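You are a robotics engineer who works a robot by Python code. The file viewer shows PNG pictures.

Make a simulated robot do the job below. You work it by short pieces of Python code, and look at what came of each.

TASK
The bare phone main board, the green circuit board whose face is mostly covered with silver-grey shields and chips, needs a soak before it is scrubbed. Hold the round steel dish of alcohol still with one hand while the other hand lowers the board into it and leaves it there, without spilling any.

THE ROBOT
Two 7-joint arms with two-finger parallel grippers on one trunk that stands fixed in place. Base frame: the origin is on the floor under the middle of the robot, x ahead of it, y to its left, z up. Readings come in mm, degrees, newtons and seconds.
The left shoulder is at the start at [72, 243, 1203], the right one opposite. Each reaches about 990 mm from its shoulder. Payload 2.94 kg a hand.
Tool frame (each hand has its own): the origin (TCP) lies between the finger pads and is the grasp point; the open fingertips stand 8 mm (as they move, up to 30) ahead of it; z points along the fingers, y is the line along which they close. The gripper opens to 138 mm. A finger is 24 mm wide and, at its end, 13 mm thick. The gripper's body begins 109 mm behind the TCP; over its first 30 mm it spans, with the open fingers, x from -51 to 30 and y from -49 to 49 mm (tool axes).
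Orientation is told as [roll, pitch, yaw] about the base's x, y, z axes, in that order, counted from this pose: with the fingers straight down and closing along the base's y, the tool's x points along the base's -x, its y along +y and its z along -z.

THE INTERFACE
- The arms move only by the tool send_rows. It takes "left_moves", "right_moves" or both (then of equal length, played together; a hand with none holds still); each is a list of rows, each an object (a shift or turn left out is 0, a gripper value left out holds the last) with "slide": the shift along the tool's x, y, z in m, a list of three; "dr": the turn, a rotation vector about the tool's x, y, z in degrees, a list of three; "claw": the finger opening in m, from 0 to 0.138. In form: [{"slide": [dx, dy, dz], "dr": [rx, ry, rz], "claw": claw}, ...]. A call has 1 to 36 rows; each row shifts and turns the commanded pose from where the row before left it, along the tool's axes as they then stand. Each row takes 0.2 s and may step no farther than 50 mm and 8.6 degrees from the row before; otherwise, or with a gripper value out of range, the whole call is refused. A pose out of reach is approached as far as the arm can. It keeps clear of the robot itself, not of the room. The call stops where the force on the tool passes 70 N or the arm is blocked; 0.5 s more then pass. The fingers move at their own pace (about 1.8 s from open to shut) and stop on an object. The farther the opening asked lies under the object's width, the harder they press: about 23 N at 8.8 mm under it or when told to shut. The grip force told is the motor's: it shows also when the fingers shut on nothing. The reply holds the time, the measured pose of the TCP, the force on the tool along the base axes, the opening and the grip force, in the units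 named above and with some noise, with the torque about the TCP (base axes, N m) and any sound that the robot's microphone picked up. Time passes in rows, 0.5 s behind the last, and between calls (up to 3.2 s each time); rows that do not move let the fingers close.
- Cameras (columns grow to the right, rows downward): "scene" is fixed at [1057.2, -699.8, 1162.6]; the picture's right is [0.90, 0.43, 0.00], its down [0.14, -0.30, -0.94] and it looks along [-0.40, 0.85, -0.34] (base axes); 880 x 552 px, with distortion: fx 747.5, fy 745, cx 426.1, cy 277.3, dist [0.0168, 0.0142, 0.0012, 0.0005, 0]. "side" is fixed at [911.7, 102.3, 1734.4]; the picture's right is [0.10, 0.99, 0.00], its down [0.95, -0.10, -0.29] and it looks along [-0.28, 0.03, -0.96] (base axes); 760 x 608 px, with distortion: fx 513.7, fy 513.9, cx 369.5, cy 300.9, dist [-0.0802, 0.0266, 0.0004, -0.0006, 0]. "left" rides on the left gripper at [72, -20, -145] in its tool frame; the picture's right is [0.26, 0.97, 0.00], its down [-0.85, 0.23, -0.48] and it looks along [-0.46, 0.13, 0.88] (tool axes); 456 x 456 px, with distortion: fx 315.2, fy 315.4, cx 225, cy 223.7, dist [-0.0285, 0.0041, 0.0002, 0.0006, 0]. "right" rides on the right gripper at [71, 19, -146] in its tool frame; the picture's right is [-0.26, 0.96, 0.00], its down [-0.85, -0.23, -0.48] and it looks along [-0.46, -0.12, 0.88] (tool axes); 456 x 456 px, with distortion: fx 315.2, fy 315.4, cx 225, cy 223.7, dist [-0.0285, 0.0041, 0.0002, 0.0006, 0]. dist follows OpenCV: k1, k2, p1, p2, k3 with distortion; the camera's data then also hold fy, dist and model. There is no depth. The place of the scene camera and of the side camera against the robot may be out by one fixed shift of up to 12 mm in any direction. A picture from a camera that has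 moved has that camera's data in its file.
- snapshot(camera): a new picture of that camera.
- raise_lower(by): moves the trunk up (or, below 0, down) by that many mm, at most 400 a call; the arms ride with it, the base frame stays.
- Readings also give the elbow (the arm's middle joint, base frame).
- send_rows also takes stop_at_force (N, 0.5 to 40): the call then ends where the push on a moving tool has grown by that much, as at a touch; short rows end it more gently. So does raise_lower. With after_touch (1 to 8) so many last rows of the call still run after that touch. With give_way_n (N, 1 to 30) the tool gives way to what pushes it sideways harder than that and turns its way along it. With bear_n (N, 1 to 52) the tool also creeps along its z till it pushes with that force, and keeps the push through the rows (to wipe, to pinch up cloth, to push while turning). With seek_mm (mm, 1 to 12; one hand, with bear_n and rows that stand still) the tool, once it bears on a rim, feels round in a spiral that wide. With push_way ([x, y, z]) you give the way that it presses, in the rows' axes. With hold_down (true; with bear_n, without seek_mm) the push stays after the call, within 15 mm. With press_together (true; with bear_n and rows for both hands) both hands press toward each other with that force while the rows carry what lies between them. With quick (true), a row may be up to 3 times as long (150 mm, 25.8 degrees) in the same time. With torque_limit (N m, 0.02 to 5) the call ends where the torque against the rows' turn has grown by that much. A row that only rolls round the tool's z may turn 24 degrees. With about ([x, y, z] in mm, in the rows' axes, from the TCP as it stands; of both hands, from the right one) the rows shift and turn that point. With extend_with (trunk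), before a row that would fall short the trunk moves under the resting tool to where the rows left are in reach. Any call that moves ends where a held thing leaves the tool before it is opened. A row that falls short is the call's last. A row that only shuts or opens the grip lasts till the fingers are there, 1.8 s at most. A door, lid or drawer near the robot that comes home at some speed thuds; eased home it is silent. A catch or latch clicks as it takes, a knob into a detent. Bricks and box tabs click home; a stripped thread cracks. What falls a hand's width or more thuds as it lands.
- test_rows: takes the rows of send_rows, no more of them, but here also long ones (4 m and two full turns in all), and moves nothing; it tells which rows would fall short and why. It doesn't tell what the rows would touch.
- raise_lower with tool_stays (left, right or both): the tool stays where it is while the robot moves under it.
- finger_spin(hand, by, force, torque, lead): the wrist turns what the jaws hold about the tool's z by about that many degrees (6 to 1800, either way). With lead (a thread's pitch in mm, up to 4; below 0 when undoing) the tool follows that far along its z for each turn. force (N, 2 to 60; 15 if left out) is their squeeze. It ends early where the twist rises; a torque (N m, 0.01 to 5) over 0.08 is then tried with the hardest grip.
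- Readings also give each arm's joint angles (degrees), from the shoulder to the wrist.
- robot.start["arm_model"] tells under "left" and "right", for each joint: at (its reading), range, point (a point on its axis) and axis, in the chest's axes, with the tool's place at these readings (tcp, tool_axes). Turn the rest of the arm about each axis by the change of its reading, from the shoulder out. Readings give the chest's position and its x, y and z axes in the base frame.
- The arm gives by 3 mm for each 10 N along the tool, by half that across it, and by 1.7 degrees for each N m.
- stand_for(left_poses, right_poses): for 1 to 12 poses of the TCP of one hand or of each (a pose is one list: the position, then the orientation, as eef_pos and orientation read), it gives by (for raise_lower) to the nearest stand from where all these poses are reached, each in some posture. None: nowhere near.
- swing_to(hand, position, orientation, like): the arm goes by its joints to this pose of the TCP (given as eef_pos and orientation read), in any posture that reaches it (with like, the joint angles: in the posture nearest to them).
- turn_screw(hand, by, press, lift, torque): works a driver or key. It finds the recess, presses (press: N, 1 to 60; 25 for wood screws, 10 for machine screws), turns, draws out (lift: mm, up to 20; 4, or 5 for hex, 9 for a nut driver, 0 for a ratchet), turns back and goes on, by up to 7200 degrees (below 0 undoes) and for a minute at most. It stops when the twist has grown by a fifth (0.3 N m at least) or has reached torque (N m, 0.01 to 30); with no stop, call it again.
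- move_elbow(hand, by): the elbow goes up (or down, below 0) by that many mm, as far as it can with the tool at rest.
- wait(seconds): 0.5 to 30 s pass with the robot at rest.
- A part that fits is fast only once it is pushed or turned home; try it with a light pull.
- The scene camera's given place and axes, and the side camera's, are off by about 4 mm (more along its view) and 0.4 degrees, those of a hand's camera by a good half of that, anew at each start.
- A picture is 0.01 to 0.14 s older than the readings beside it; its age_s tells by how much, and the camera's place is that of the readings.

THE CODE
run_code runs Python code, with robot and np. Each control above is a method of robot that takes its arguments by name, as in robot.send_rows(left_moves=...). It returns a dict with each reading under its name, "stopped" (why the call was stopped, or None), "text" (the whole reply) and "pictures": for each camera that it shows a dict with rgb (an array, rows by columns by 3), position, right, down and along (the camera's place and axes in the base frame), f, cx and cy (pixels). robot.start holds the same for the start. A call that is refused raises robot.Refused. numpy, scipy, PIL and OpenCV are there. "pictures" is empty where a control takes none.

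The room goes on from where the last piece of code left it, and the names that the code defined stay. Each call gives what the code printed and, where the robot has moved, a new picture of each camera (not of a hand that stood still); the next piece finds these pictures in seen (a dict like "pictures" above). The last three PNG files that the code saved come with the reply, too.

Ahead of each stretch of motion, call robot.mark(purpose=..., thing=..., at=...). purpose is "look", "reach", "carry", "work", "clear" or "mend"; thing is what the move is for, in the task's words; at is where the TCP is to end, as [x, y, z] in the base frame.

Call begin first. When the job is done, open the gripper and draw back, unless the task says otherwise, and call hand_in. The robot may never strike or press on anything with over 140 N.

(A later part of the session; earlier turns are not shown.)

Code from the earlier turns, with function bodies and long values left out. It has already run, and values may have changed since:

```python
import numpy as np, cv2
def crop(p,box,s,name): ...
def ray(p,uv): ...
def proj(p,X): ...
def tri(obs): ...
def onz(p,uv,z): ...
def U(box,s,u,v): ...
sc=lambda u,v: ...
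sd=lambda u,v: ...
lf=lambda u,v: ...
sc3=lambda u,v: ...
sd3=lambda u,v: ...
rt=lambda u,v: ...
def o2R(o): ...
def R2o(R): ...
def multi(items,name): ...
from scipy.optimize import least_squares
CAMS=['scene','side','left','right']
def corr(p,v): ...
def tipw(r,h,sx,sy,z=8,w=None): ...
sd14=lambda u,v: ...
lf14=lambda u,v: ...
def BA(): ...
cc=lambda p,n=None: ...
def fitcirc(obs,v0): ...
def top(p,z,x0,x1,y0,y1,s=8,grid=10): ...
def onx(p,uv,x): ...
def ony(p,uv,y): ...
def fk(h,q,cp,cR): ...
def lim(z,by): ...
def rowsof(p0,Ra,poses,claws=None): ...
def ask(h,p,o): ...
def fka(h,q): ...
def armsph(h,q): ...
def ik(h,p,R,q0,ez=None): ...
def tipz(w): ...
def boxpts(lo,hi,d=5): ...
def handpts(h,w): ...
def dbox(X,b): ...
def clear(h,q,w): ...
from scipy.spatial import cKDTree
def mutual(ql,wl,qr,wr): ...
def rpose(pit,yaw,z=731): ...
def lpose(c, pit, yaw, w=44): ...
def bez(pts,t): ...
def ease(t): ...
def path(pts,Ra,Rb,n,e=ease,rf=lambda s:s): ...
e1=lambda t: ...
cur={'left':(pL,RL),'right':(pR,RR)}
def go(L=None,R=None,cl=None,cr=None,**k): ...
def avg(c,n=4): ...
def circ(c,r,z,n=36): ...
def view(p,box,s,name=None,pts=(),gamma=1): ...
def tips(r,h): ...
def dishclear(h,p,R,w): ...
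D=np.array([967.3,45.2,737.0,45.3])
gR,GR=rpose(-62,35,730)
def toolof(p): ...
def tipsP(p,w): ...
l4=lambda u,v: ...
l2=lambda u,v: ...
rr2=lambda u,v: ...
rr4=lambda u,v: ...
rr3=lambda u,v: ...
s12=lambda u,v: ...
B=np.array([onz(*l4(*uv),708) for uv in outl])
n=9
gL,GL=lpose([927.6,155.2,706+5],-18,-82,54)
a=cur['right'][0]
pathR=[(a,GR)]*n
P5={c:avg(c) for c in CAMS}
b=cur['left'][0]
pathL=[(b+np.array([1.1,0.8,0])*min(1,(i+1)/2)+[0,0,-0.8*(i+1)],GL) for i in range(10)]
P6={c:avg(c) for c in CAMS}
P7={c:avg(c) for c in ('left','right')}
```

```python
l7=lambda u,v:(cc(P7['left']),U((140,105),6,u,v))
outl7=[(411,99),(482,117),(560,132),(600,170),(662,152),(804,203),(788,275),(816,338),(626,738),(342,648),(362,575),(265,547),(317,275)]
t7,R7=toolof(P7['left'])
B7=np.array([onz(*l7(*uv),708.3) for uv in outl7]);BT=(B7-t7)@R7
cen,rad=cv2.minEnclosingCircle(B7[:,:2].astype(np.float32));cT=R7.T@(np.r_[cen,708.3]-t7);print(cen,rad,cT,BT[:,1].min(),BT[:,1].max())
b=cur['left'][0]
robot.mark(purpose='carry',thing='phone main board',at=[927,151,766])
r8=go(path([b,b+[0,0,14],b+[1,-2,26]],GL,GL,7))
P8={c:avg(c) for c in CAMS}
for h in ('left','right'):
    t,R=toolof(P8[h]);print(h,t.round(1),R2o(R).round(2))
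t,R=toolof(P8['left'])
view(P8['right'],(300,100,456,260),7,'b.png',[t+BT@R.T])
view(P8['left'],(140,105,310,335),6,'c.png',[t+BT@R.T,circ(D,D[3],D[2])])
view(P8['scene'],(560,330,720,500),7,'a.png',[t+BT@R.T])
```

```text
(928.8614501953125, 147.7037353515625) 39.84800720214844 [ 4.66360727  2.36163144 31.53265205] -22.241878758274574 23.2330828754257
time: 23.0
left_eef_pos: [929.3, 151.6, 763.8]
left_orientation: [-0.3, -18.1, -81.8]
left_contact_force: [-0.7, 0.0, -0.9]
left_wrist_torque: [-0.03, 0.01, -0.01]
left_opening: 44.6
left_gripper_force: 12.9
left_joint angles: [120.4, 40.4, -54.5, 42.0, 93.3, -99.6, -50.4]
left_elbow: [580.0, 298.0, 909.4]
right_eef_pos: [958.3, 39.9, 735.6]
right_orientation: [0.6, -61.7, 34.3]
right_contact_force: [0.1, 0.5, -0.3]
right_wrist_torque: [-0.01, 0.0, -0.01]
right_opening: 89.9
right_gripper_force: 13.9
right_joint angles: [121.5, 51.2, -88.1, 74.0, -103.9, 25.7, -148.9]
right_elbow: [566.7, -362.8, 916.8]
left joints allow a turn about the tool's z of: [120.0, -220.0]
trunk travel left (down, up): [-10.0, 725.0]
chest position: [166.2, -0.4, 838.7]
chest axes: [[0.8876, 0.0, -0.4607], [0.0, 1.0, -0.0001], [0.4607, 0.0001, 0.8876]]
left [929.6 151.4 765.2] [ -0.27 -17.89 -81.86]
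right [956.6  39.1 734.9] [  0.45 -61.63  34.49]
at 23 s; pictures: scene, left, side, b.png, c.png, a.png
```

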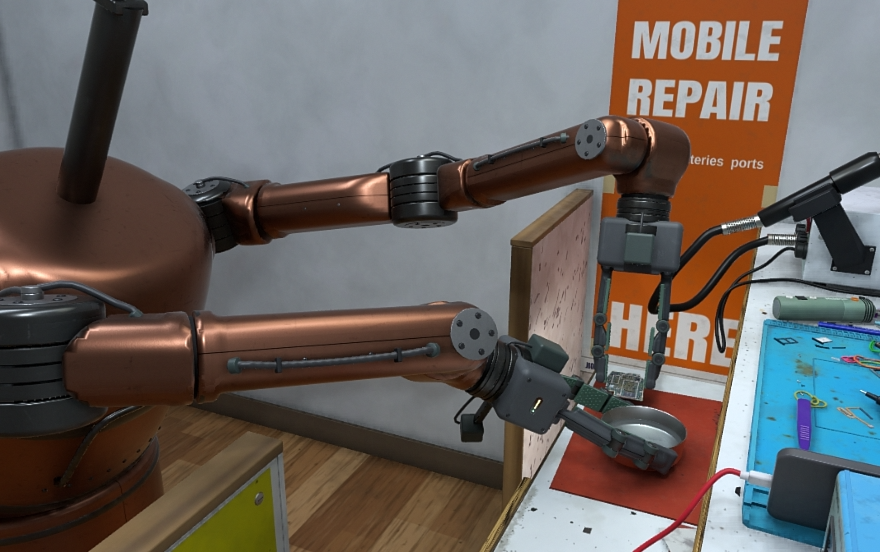

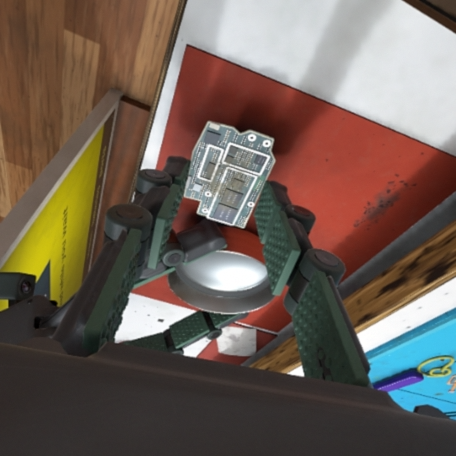

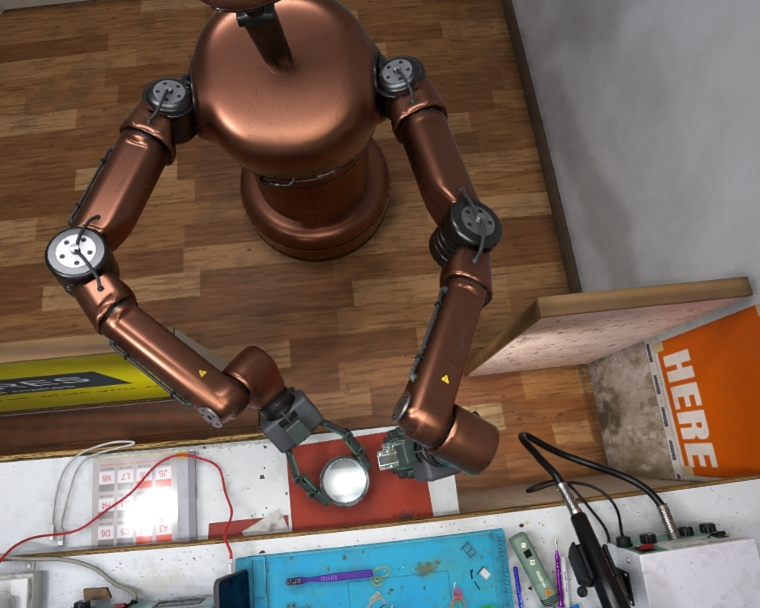

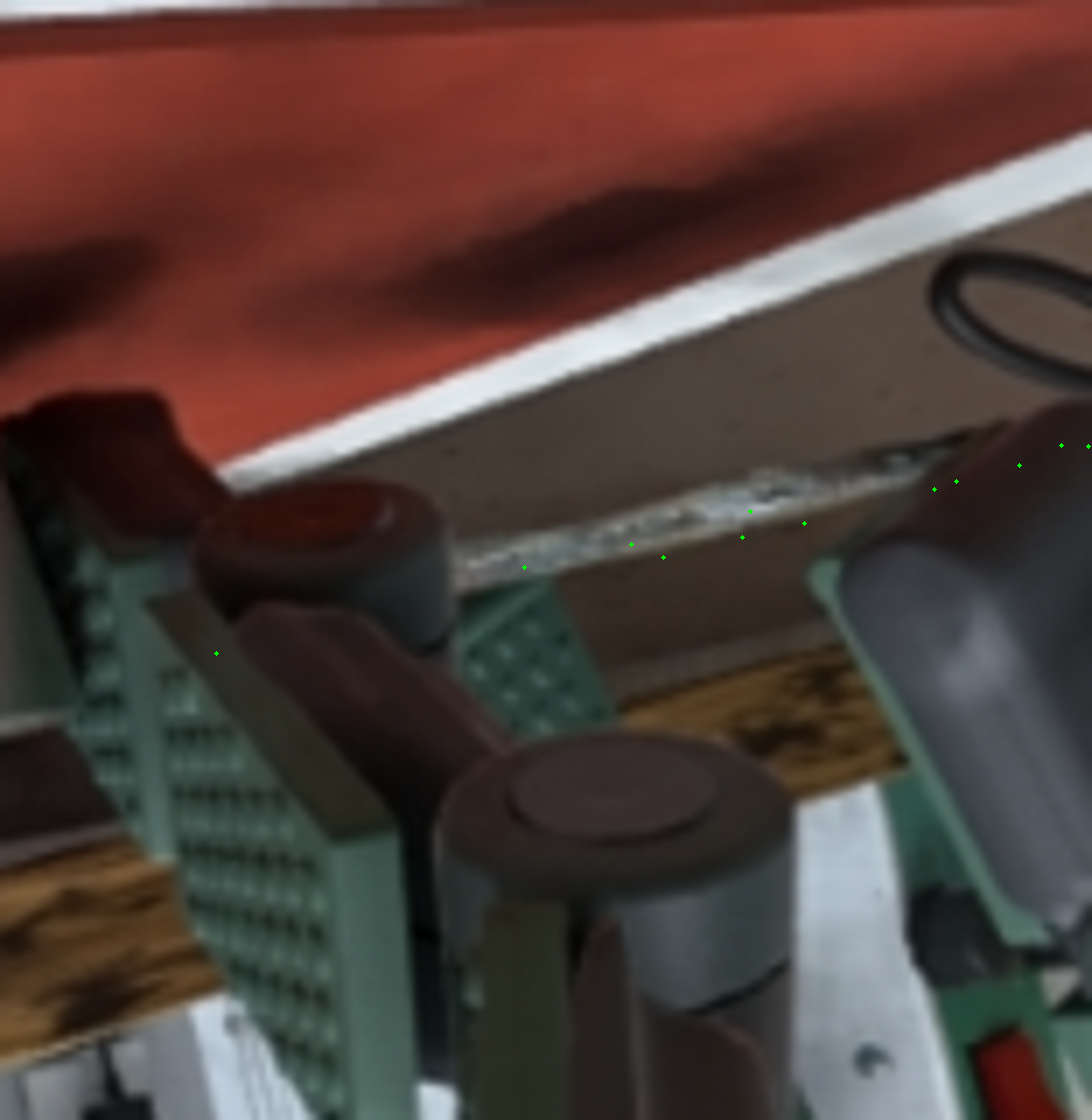

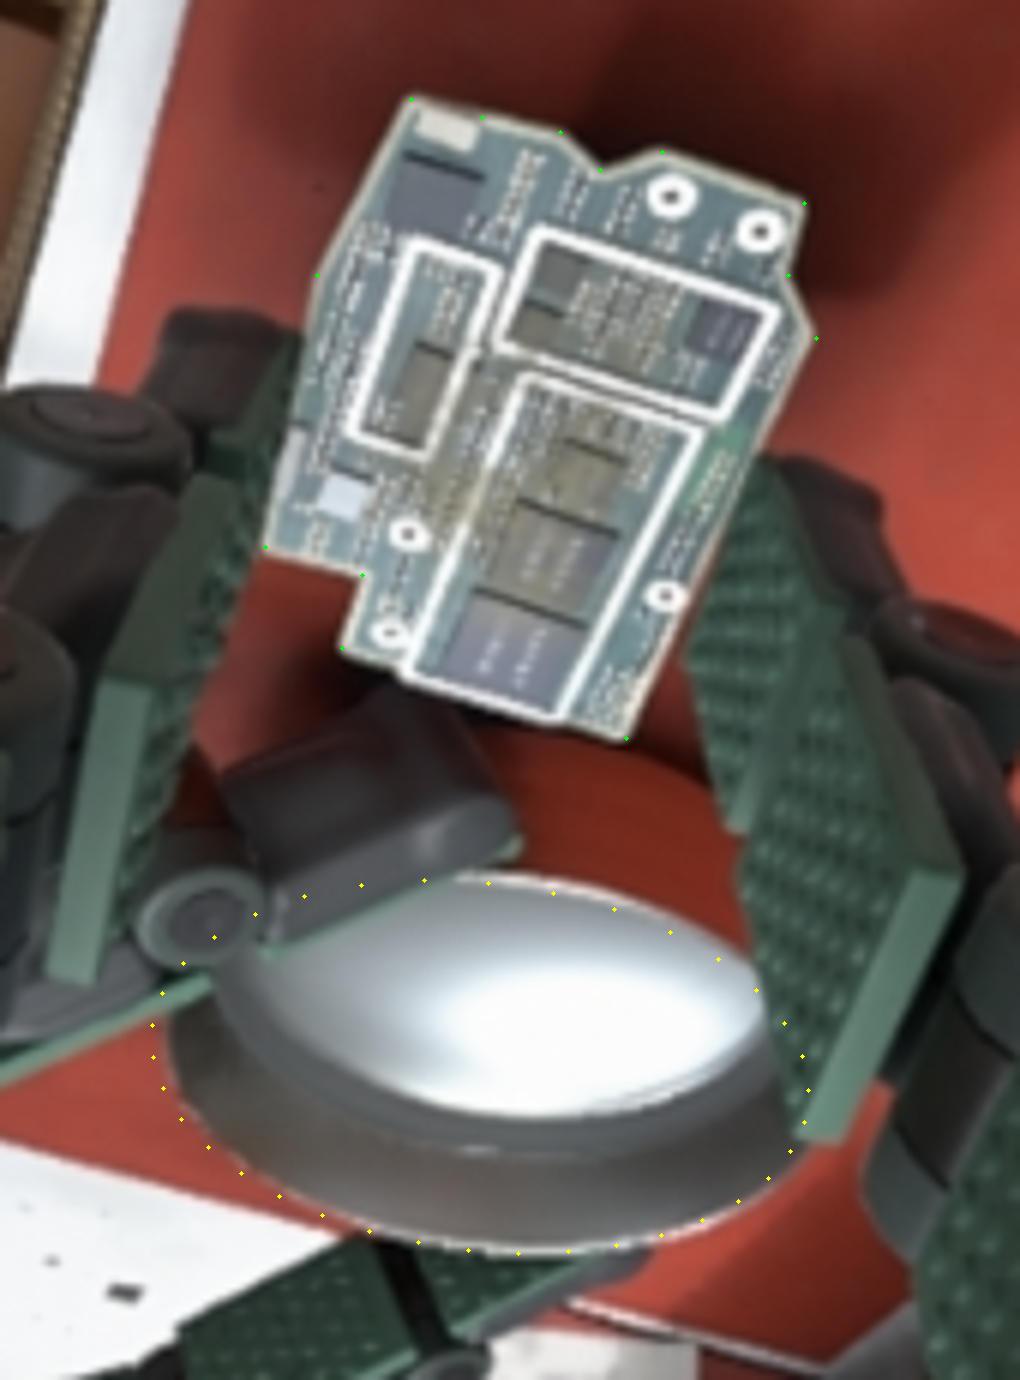

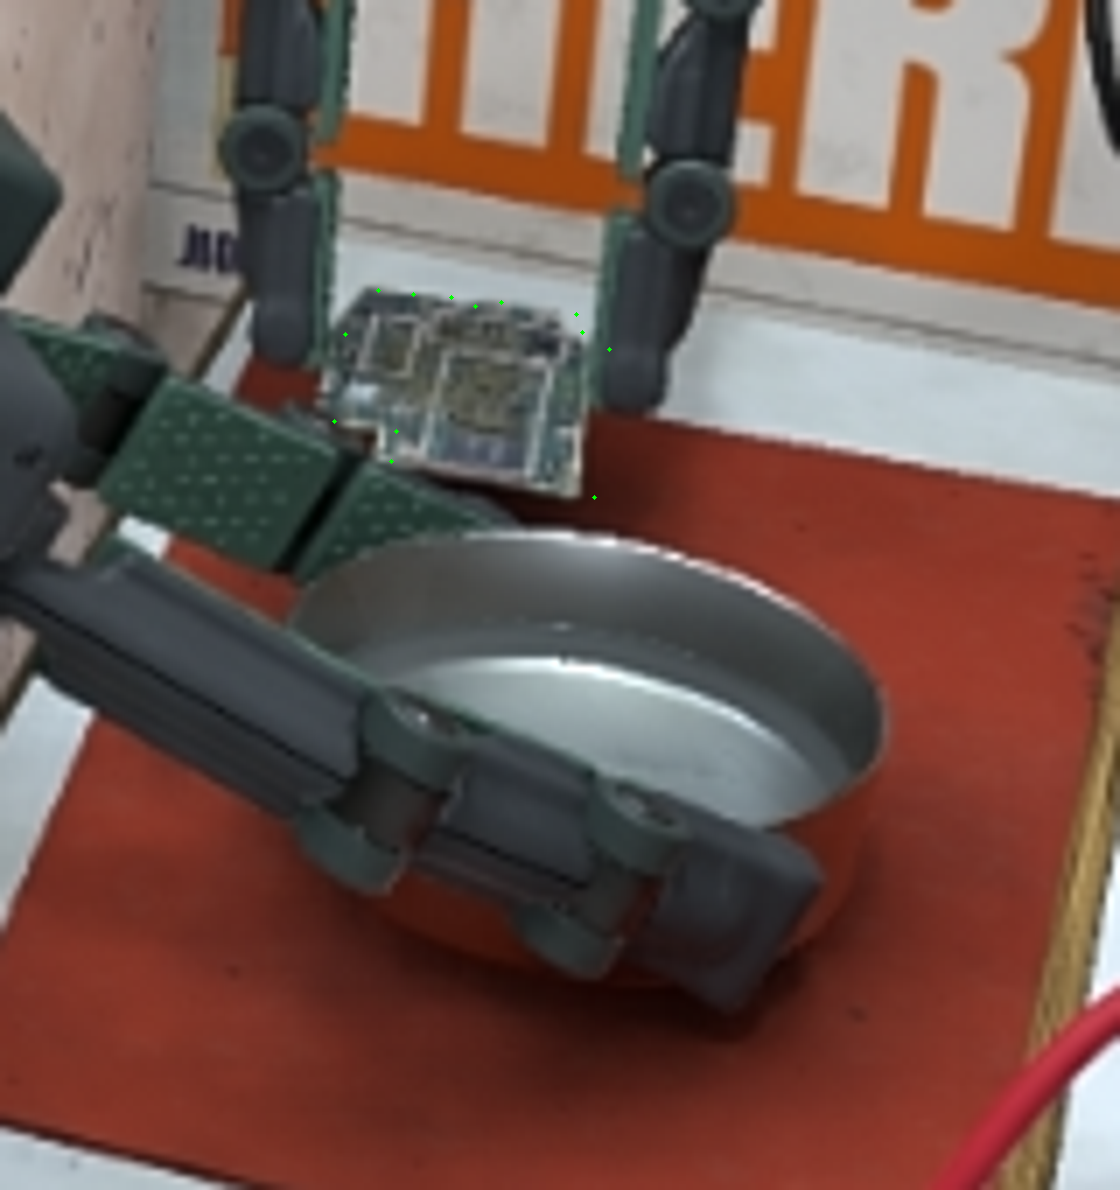

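```python
D=np.array([968.0,47.5,737.0,45.0])
cG=np.array([cT[0],1.3,cT[2]])
GD=o2R([0,-18,-37])
overL=np.array([D[0],D[1],746])-GD@cG
b=cur['left'][0]
n=15
pathL=path([b,b+[2,0,42],overL+[-6,40,22],overL],GL,GD,n,rf=lambda s:s/.85)
HR=np.array(r8['right_eef_pos'])+handpts('right',90)@o2R(r8['right_orientation']).T
KR=cKDTree(np.vstack([HR,circ(D,45,737,200)]))
BP=np.vstack([cT+(BT[i]+(BT[(i+1)%len(BT)]-BT[i])*t-cT)*k for i in range(len(BT)) for t in np.linspace(0,1,10) for k in (1,.7,.4,.1)])
HL=np.vstack([handpts('left',45),BP])
ql=np.array(r8['left_joint angles']);out=[]
for p,R in pathL:
    ql,e=ik('left',p,R,ql,920);out.append((round(KR.query(p+HL@R.T)[0].min(),1),round(ql[3]),round(e,1),round((p+R@cT)[2])))
print(np.array(out))
print(robot.test_rows(left_moves=rowsof(*cur['left'],pathL))['text'],overL)
```

```text
[[1.20e+01 4.10e+01 0.00e+00 7.36e+02]
 [1.32e+01 4.20e+01 0.00e+00 7.40e+02]
 [1.55e+01 4.40e+01 0.00e+00 7.46e+02]
 [1.64e+01 4.50e+01 0.00e+00 7.52e+02]
 [1.69e+01 4.60e+01 0.00e+00 7.58e+02]
 [1.44e+01 4.70e+01 0.00e+00 7.62e+02]
 [1.19e+01 4.80e+01 0.00e+00 7.64e+02]
 [7.00e+00 4.80e+01 0.00e+00 7.64e+02]
 [6.00e+00 4.80e+01 0.00e+00 7.63e+02]
 [5.60e+00 4.70e+01 0.00e+00 7.60e+02]
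 [6.00e-01 4.70e+01 0.00e+00 7.56e+02]
 [2.50e+00 4.50e+01 0.00e+00 7.52e+02]
 [4.80e+00 4.40e+01 0.00e+00 7.49e+02]
 [6.80e+00 4.30e+01 0.00e+00 7.47e+02]
 [7.60e+00 4.30e+01 0.00e+00 7.46e+02]]
every row is in reach [962.97786721  49.65667215 777.43046811]
at 23 s; pictures: scene, side
```

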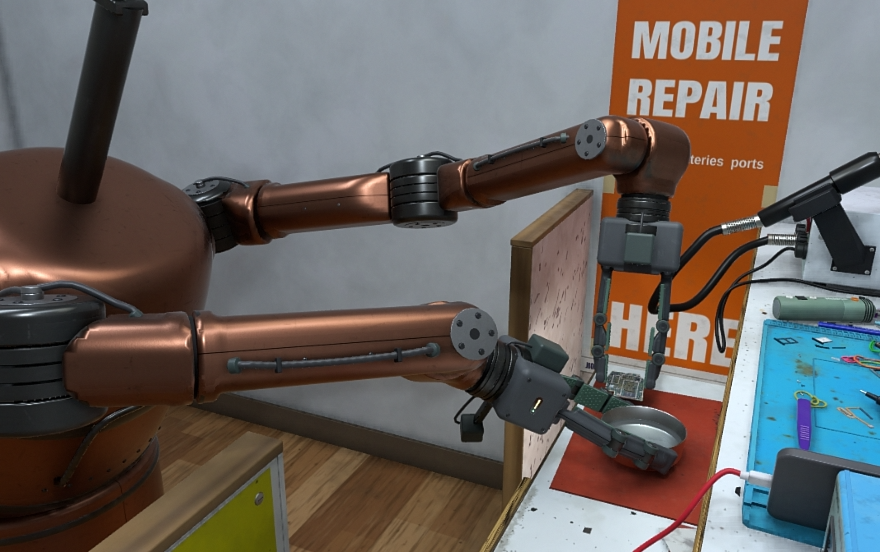

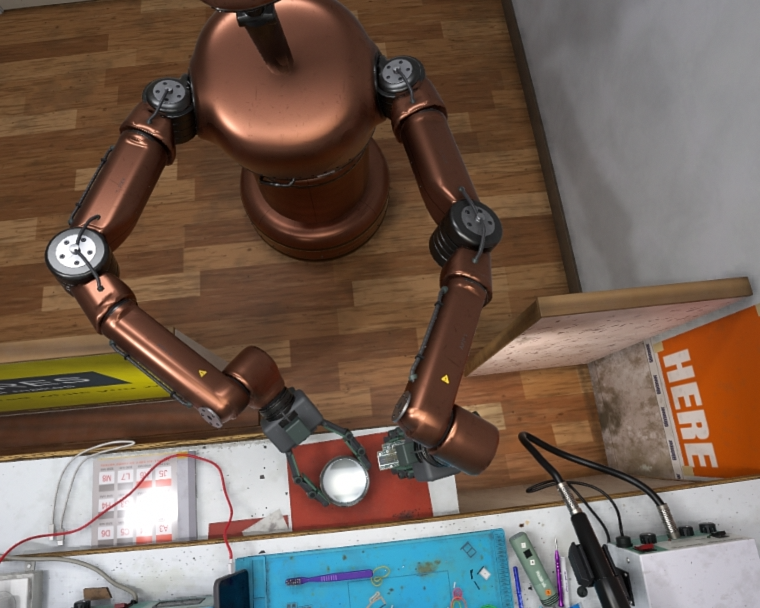

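```python
np.set_printoptions(suppress=True)
n=17
pathL=path([b,b+[2,0,48],overL+[-12,55,45],overL+[0,0,45],overL],GL,GD,n,rf=lambda s:s/.75)
ql=np.array(r8['left_joint angles']);out=[]
for p,R in pathL:
    ql,e=ik('left',p,R,ql,920);out.append((round(KR.query(p+HL@R.T)[0].min(),1),round(ql[3]),round(e,1),round((p+R@cT)[2])))
out=np.array(out);print(out)
assert out[:-3,0].min()>9 and out[:,1].min()>32
robot.mark(purpose='carry',thing='phone main board',at=[float(x) for x in overL.round()])
r9=go(pathL)
P9={c:avg(c) for c in CAMS}
for h in ('left','right'):
    t,R=toolof(P9[h]);print(h,t.round(1),R2o(R).round(2))
t,R=toolof(P9['left'])
view(P9['right'],(110,120,350,340),5,'b.png',[t+BT@R.T,circ(D,D[3],D[2])])
view(P9['left'],(110,60,340,280),6,'c.png',[t+BT@R.T,circ(D,D[3],D[2])])
view(P9['scene'],(560,330,720,500),7,'a.png',[t+BT@R.T,circ(D,D[3],D[2])])
```

```text
[[ 12.   41.    0.  736. ]
 [ 13.7  42.    0.  741. ]
 [ 17.4  43.    0.  749. ]
 [ 19.3  43.    0.  757. ]
 [ 21.2  44.    0.  765. ]
 [ 22.4  44.    0.  772. ]
 [ 24.9  44.    0.  778. ]
 [ 23.2  43.    0.  782. ]
 [ 24.   42.    0.  783. ]
 [ 24.6  42.    0.  782. ]
 [ 20.7  41.    0.  778. ]
 [ 16.1  41.    0.  773. ]
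 [ 14.3  40.    0.  766. ]
 [ 12.6  41.    0.  759. ]
 [  9.8  42.    0.  753. ]
 [  8.2  42.    0.  748. ]
 [  7.6  43.    0.  746. ]]
time: 26.9
left_eef_pos: [961.7, 48.3, 775.7]
left_orientation: [-0.1, -17.9, -37.1]
left_contact_force: [-1.4, -0.1, -0.4]
left_wrist_torque: [0.02, -0.05, -0.01]
left_opening: 44.6
left_gripper_force: 13.2
left_joint angles: [123.9, 31.4, -60.0, 44.4, 83.4, -89.9, 3.2]
left_elbow: [581.9, 237.7, 917.0]
right_eef_pos: [958.4, 39.7, 735.5]
right_orientation: [0.7, -61.7, 34.3]
right_contact_force: [-0.1, 0.8, -1.0]
right_wrist_torque: [-0.07, -0.01, 0.02]
right_opening: 89.9
right_gripper_force: 14.0
right_joint angles: [121.3, 51.1, -88.1, 73.9, -103.8, 25.6, -149.0]
right_elbow: [566.7, -362.8, 916.8]
left joints allow a turn about the tool's z of: [170.0, -170.0]
trunk travel left (down, up): [-10.0, 725.0]
chest position: [164.9, -0.1, 839.0]
chest axes: [[0.888, 0.0, -0.4599], [0.0, 1.0, 0.0], [0.4599, 0.0, 0.888]]
left [961.3  47.9 776.2] [  0.08 -17.95 -37.13]
right [956.7  39.  734.8] [  0.46 -61.62  34.48]
at 27 s; pictures: scene, left, side, b.png, c.png, a.png
```

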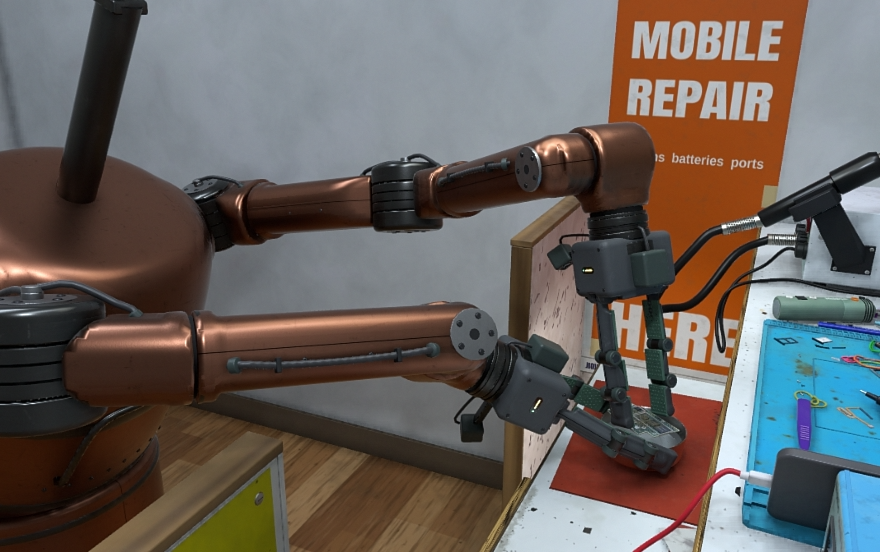

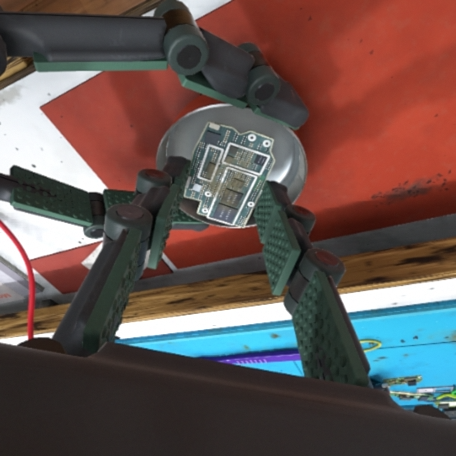

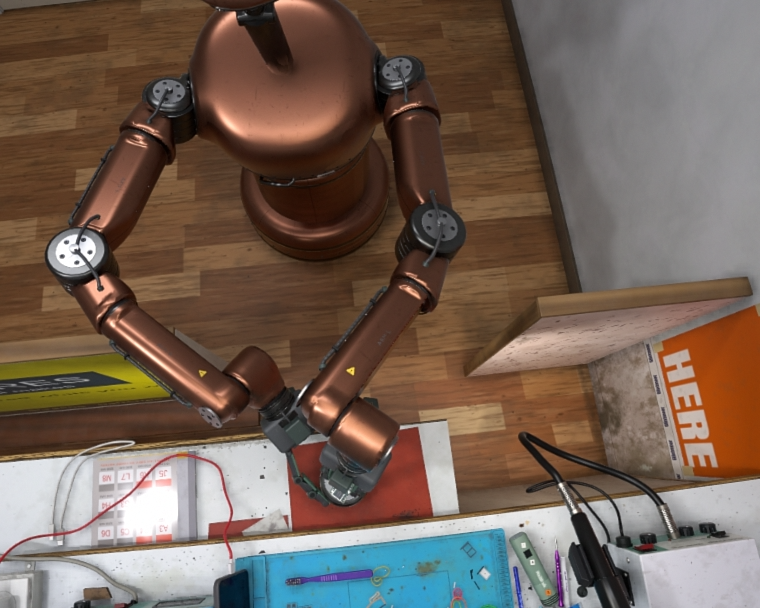

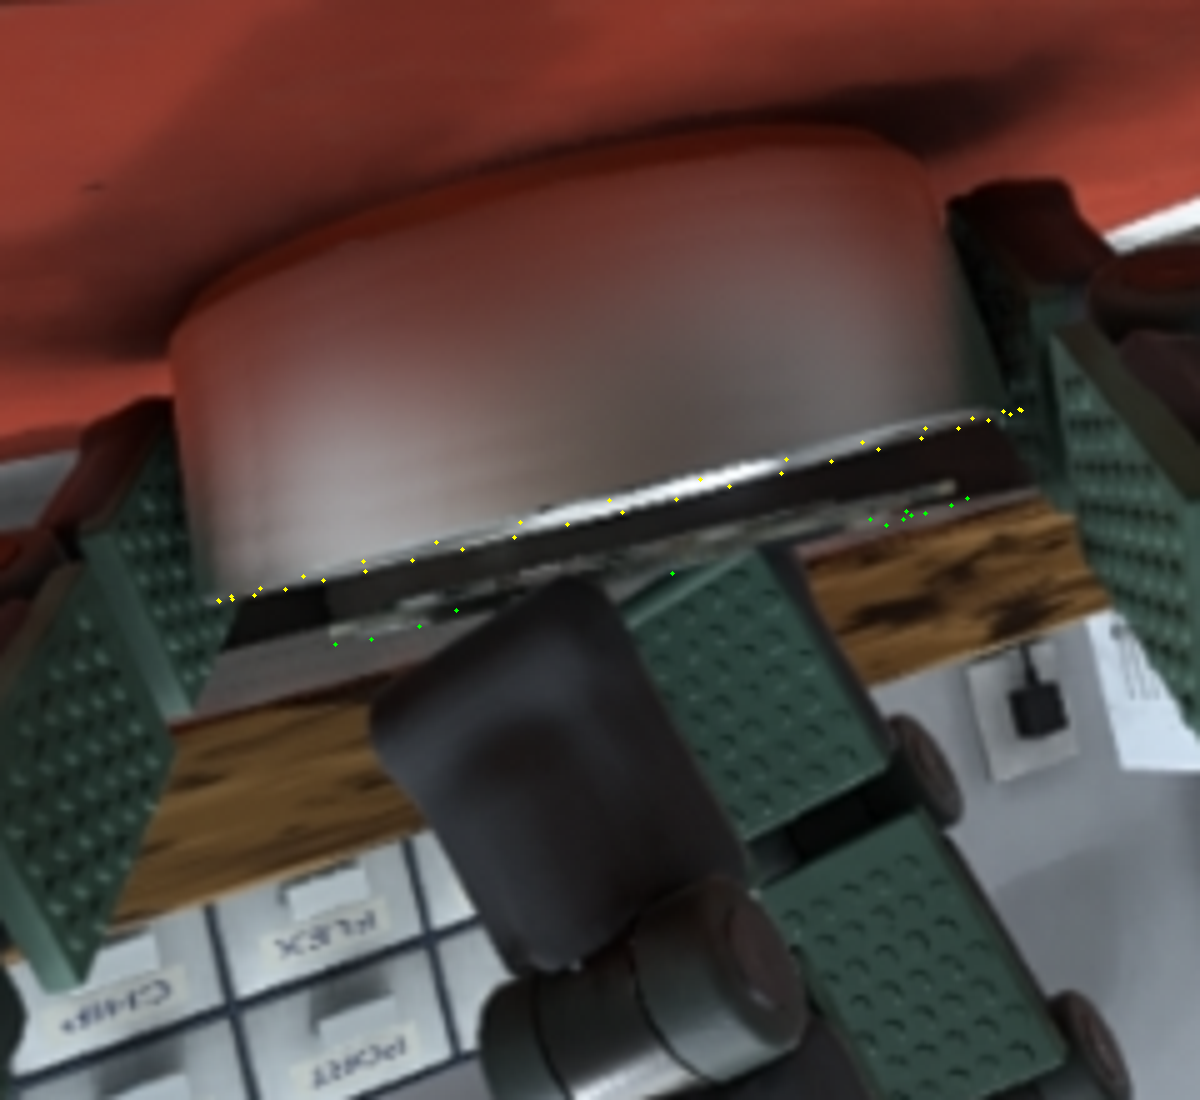

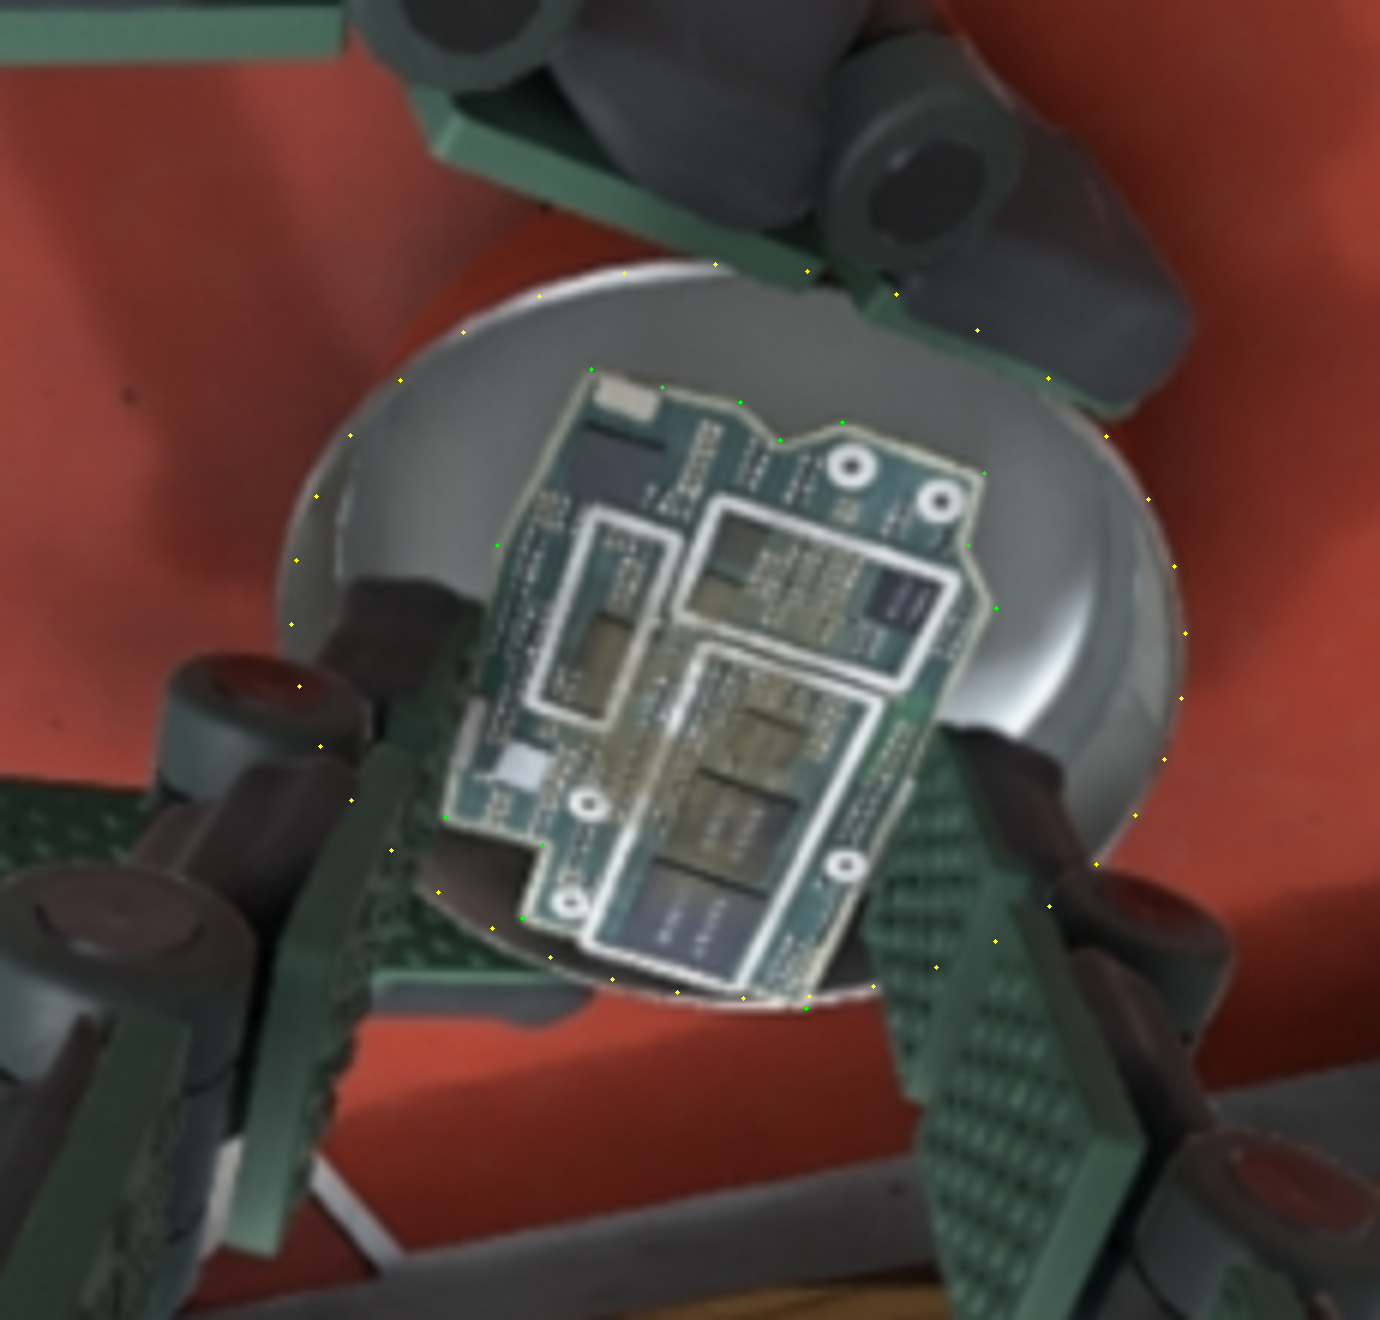

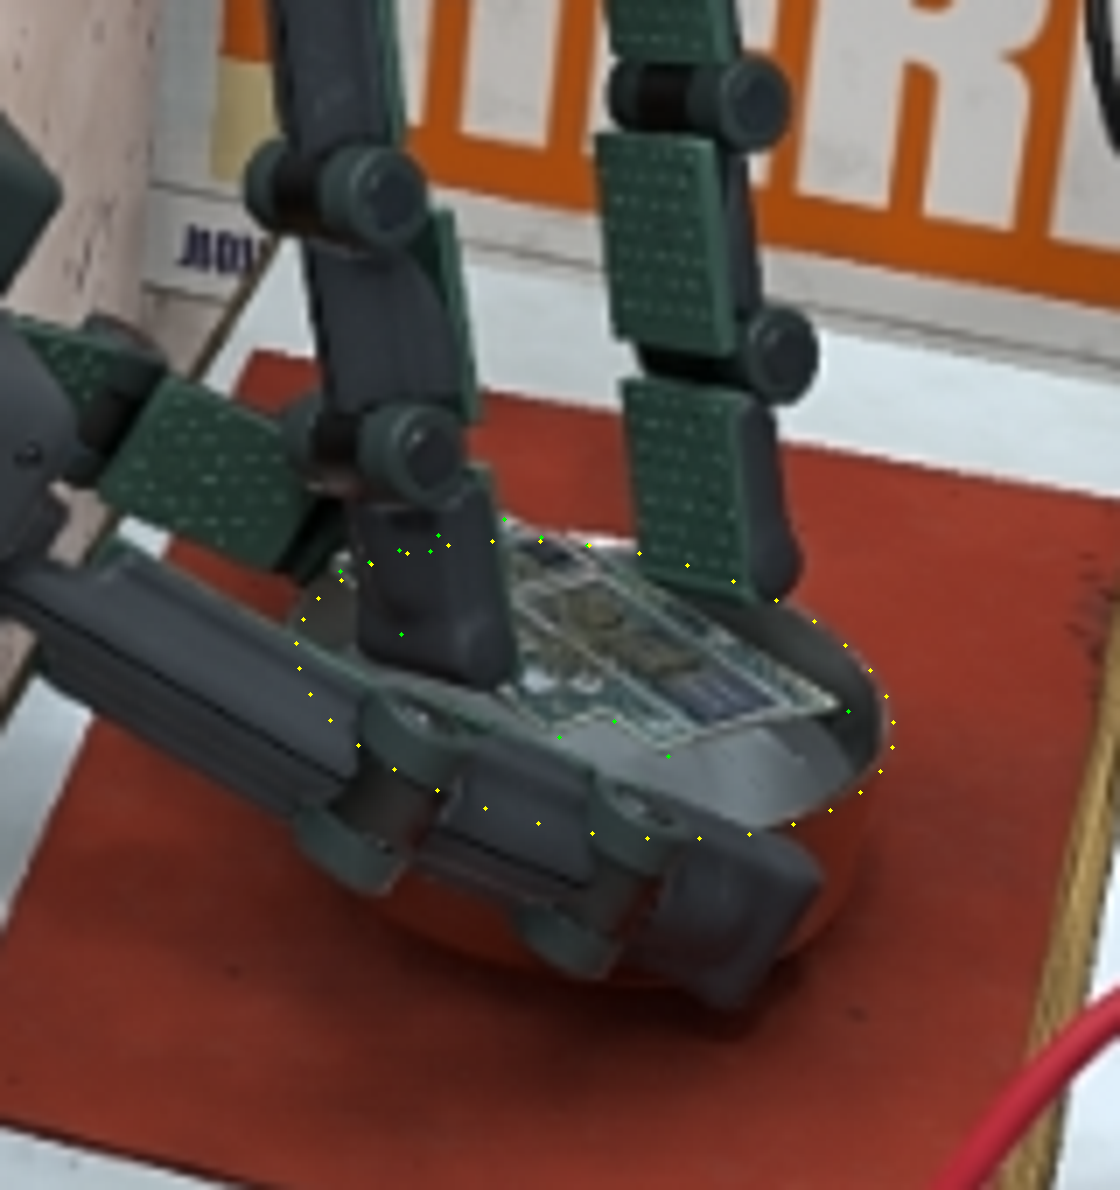

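```python
l9=lambda u,v:(cc(P9['left']),U((110,60),6,u,v))
rim9=[l9(*uv) for uv in [(279,600),(310,478),(390,378),(470,320),(560,283),(670,267),(1100,428),(1160,522),(1184,640),(1165,760),(1115,848),(850,997),(740,1006),(640,991),(540,960),(450,912)]]
v,res=fitcirc(rim9,D);print(v,res.round(1))
t,R=toolof(P9['left']);c=t+R@cG;print('aim point',c)
for dz in (6,7,8):
    z=c[2]-dz
    o=least_squares(lambda v:[np.linalg.norm(onz(p,uv,z)[:2]-v[:2])-v[2] for p,uv in rim9],[968,47,45]);print(dz,o.x.round(1),'offset',(o.x[:2]-c[:2]).round(1),np.abs(o.fun).max().round(1))
```

```text
[863.01992777 100.64198135 892.00882553   0.00007832] [ 0.  0.  0.  0.  0. -0.  0.  0. -0. -0.  0.  0.  0. -0. -0. -0.]
aim point [966.33805188  45.79499319 744.78956645]
6 [967.   47.4  45.2] offset [0.6 1.6] 0.4
7 [967.7  47.1  45.4] offset [1.3 1.3] 0.4
8 [968.3  46.7  45.7] offset [2. 1.] 0.4
at 27 s; pictures: none, as the robot has not moved
```

```python
b=cur['left'][0]
dz=np.cumsum([1.5,2.5,3.5,4,4,3.5,3,2.5,2,1.5,1.5,1.2,1,1,.8,.8,.8,.8,.8,.8,.8])
pathL=[(b+np.array([1.0,1.4,0])*min(1,(i+1)/2)-[0,0,d],GD) for i,d in enumerate(dz)]
robot.mark(purpose='carry',thing='phone main board',at=[963,50,741])
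r10=go(pathL,None,stop_at_force=2.5)
P10={c:avg(c) for c in CAMS}
for h in ('left','right'):
    t,R=toolof(P10[h]);print(h,t.round(1),R2o(R).round(2))
t,R=toolof(P10['left']);print(t+R@cG)
view(P10['right'],(110,120,350,340),5,'b.png')
view(P10['left'],(110,80,360,300),6,'c.png',[t+BT@R.T])
view(P10['scene'],(560,330,720,500),7,'a.png')
```

```text
time: 29.7
left_eef_pos: [963.2, 52.2, 750.0]
left_orientation: [-0.1, -17.9, -36.9]
left_contact_force: [-0.9, -0.2, -0.1]
left_wrist_torque: [-0.04, -0.01, 0.0]
left_opening: 44.6
left_gripper_force: 13.1
left_joint angles: [121.0, 32.4, -59.7, 47.6, 82.4, -88.3, 4.4]
left_elbow: [586.8, 249.6, 900.2]
right_eef_pos: [956.8, 39.6, 734.7]
right_orientation: [0.9, -61.8, 34.3]
right_contact_force: [-1.1, 0.7, -1.8]
right_wrist_torque: [0.04, 0.1, 0.03]
right_opening: 89.9
right_gripper_force: 14.1
right_joint angles: [121.3, 51.1, -88.1, 73.7, -103.7, 25.5, -149.1]
right_elbow: [563.1, -363.6, 913.7]
left joints allow a turn about the tool's z of: [170.0, -170.0]
trunk travel left (down, up): [-10.0, 724.0]
chest position: [164.9, -0.1, 839.0]
chest axes: [[0.8879, 0.0, -0.4599], [0.0, 1.0, 0.0], [0.4599, 0.0, 0.8879]]
stopped in row 12 (left hand): the force on the tool changed by as much as was asked; the commanded pose now lies on the row's line, as far along as the tool got
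left [964.2  52.  749. ] [ -0.08 -17.98 -36.98]
right [956.8  40.  734.7] [  0.71 -61.81  34.27]
[969.16996521  49.84159199 717.59691806]
at 30 s; pictures: scene, left, side, b.png, c.png, a.png
```

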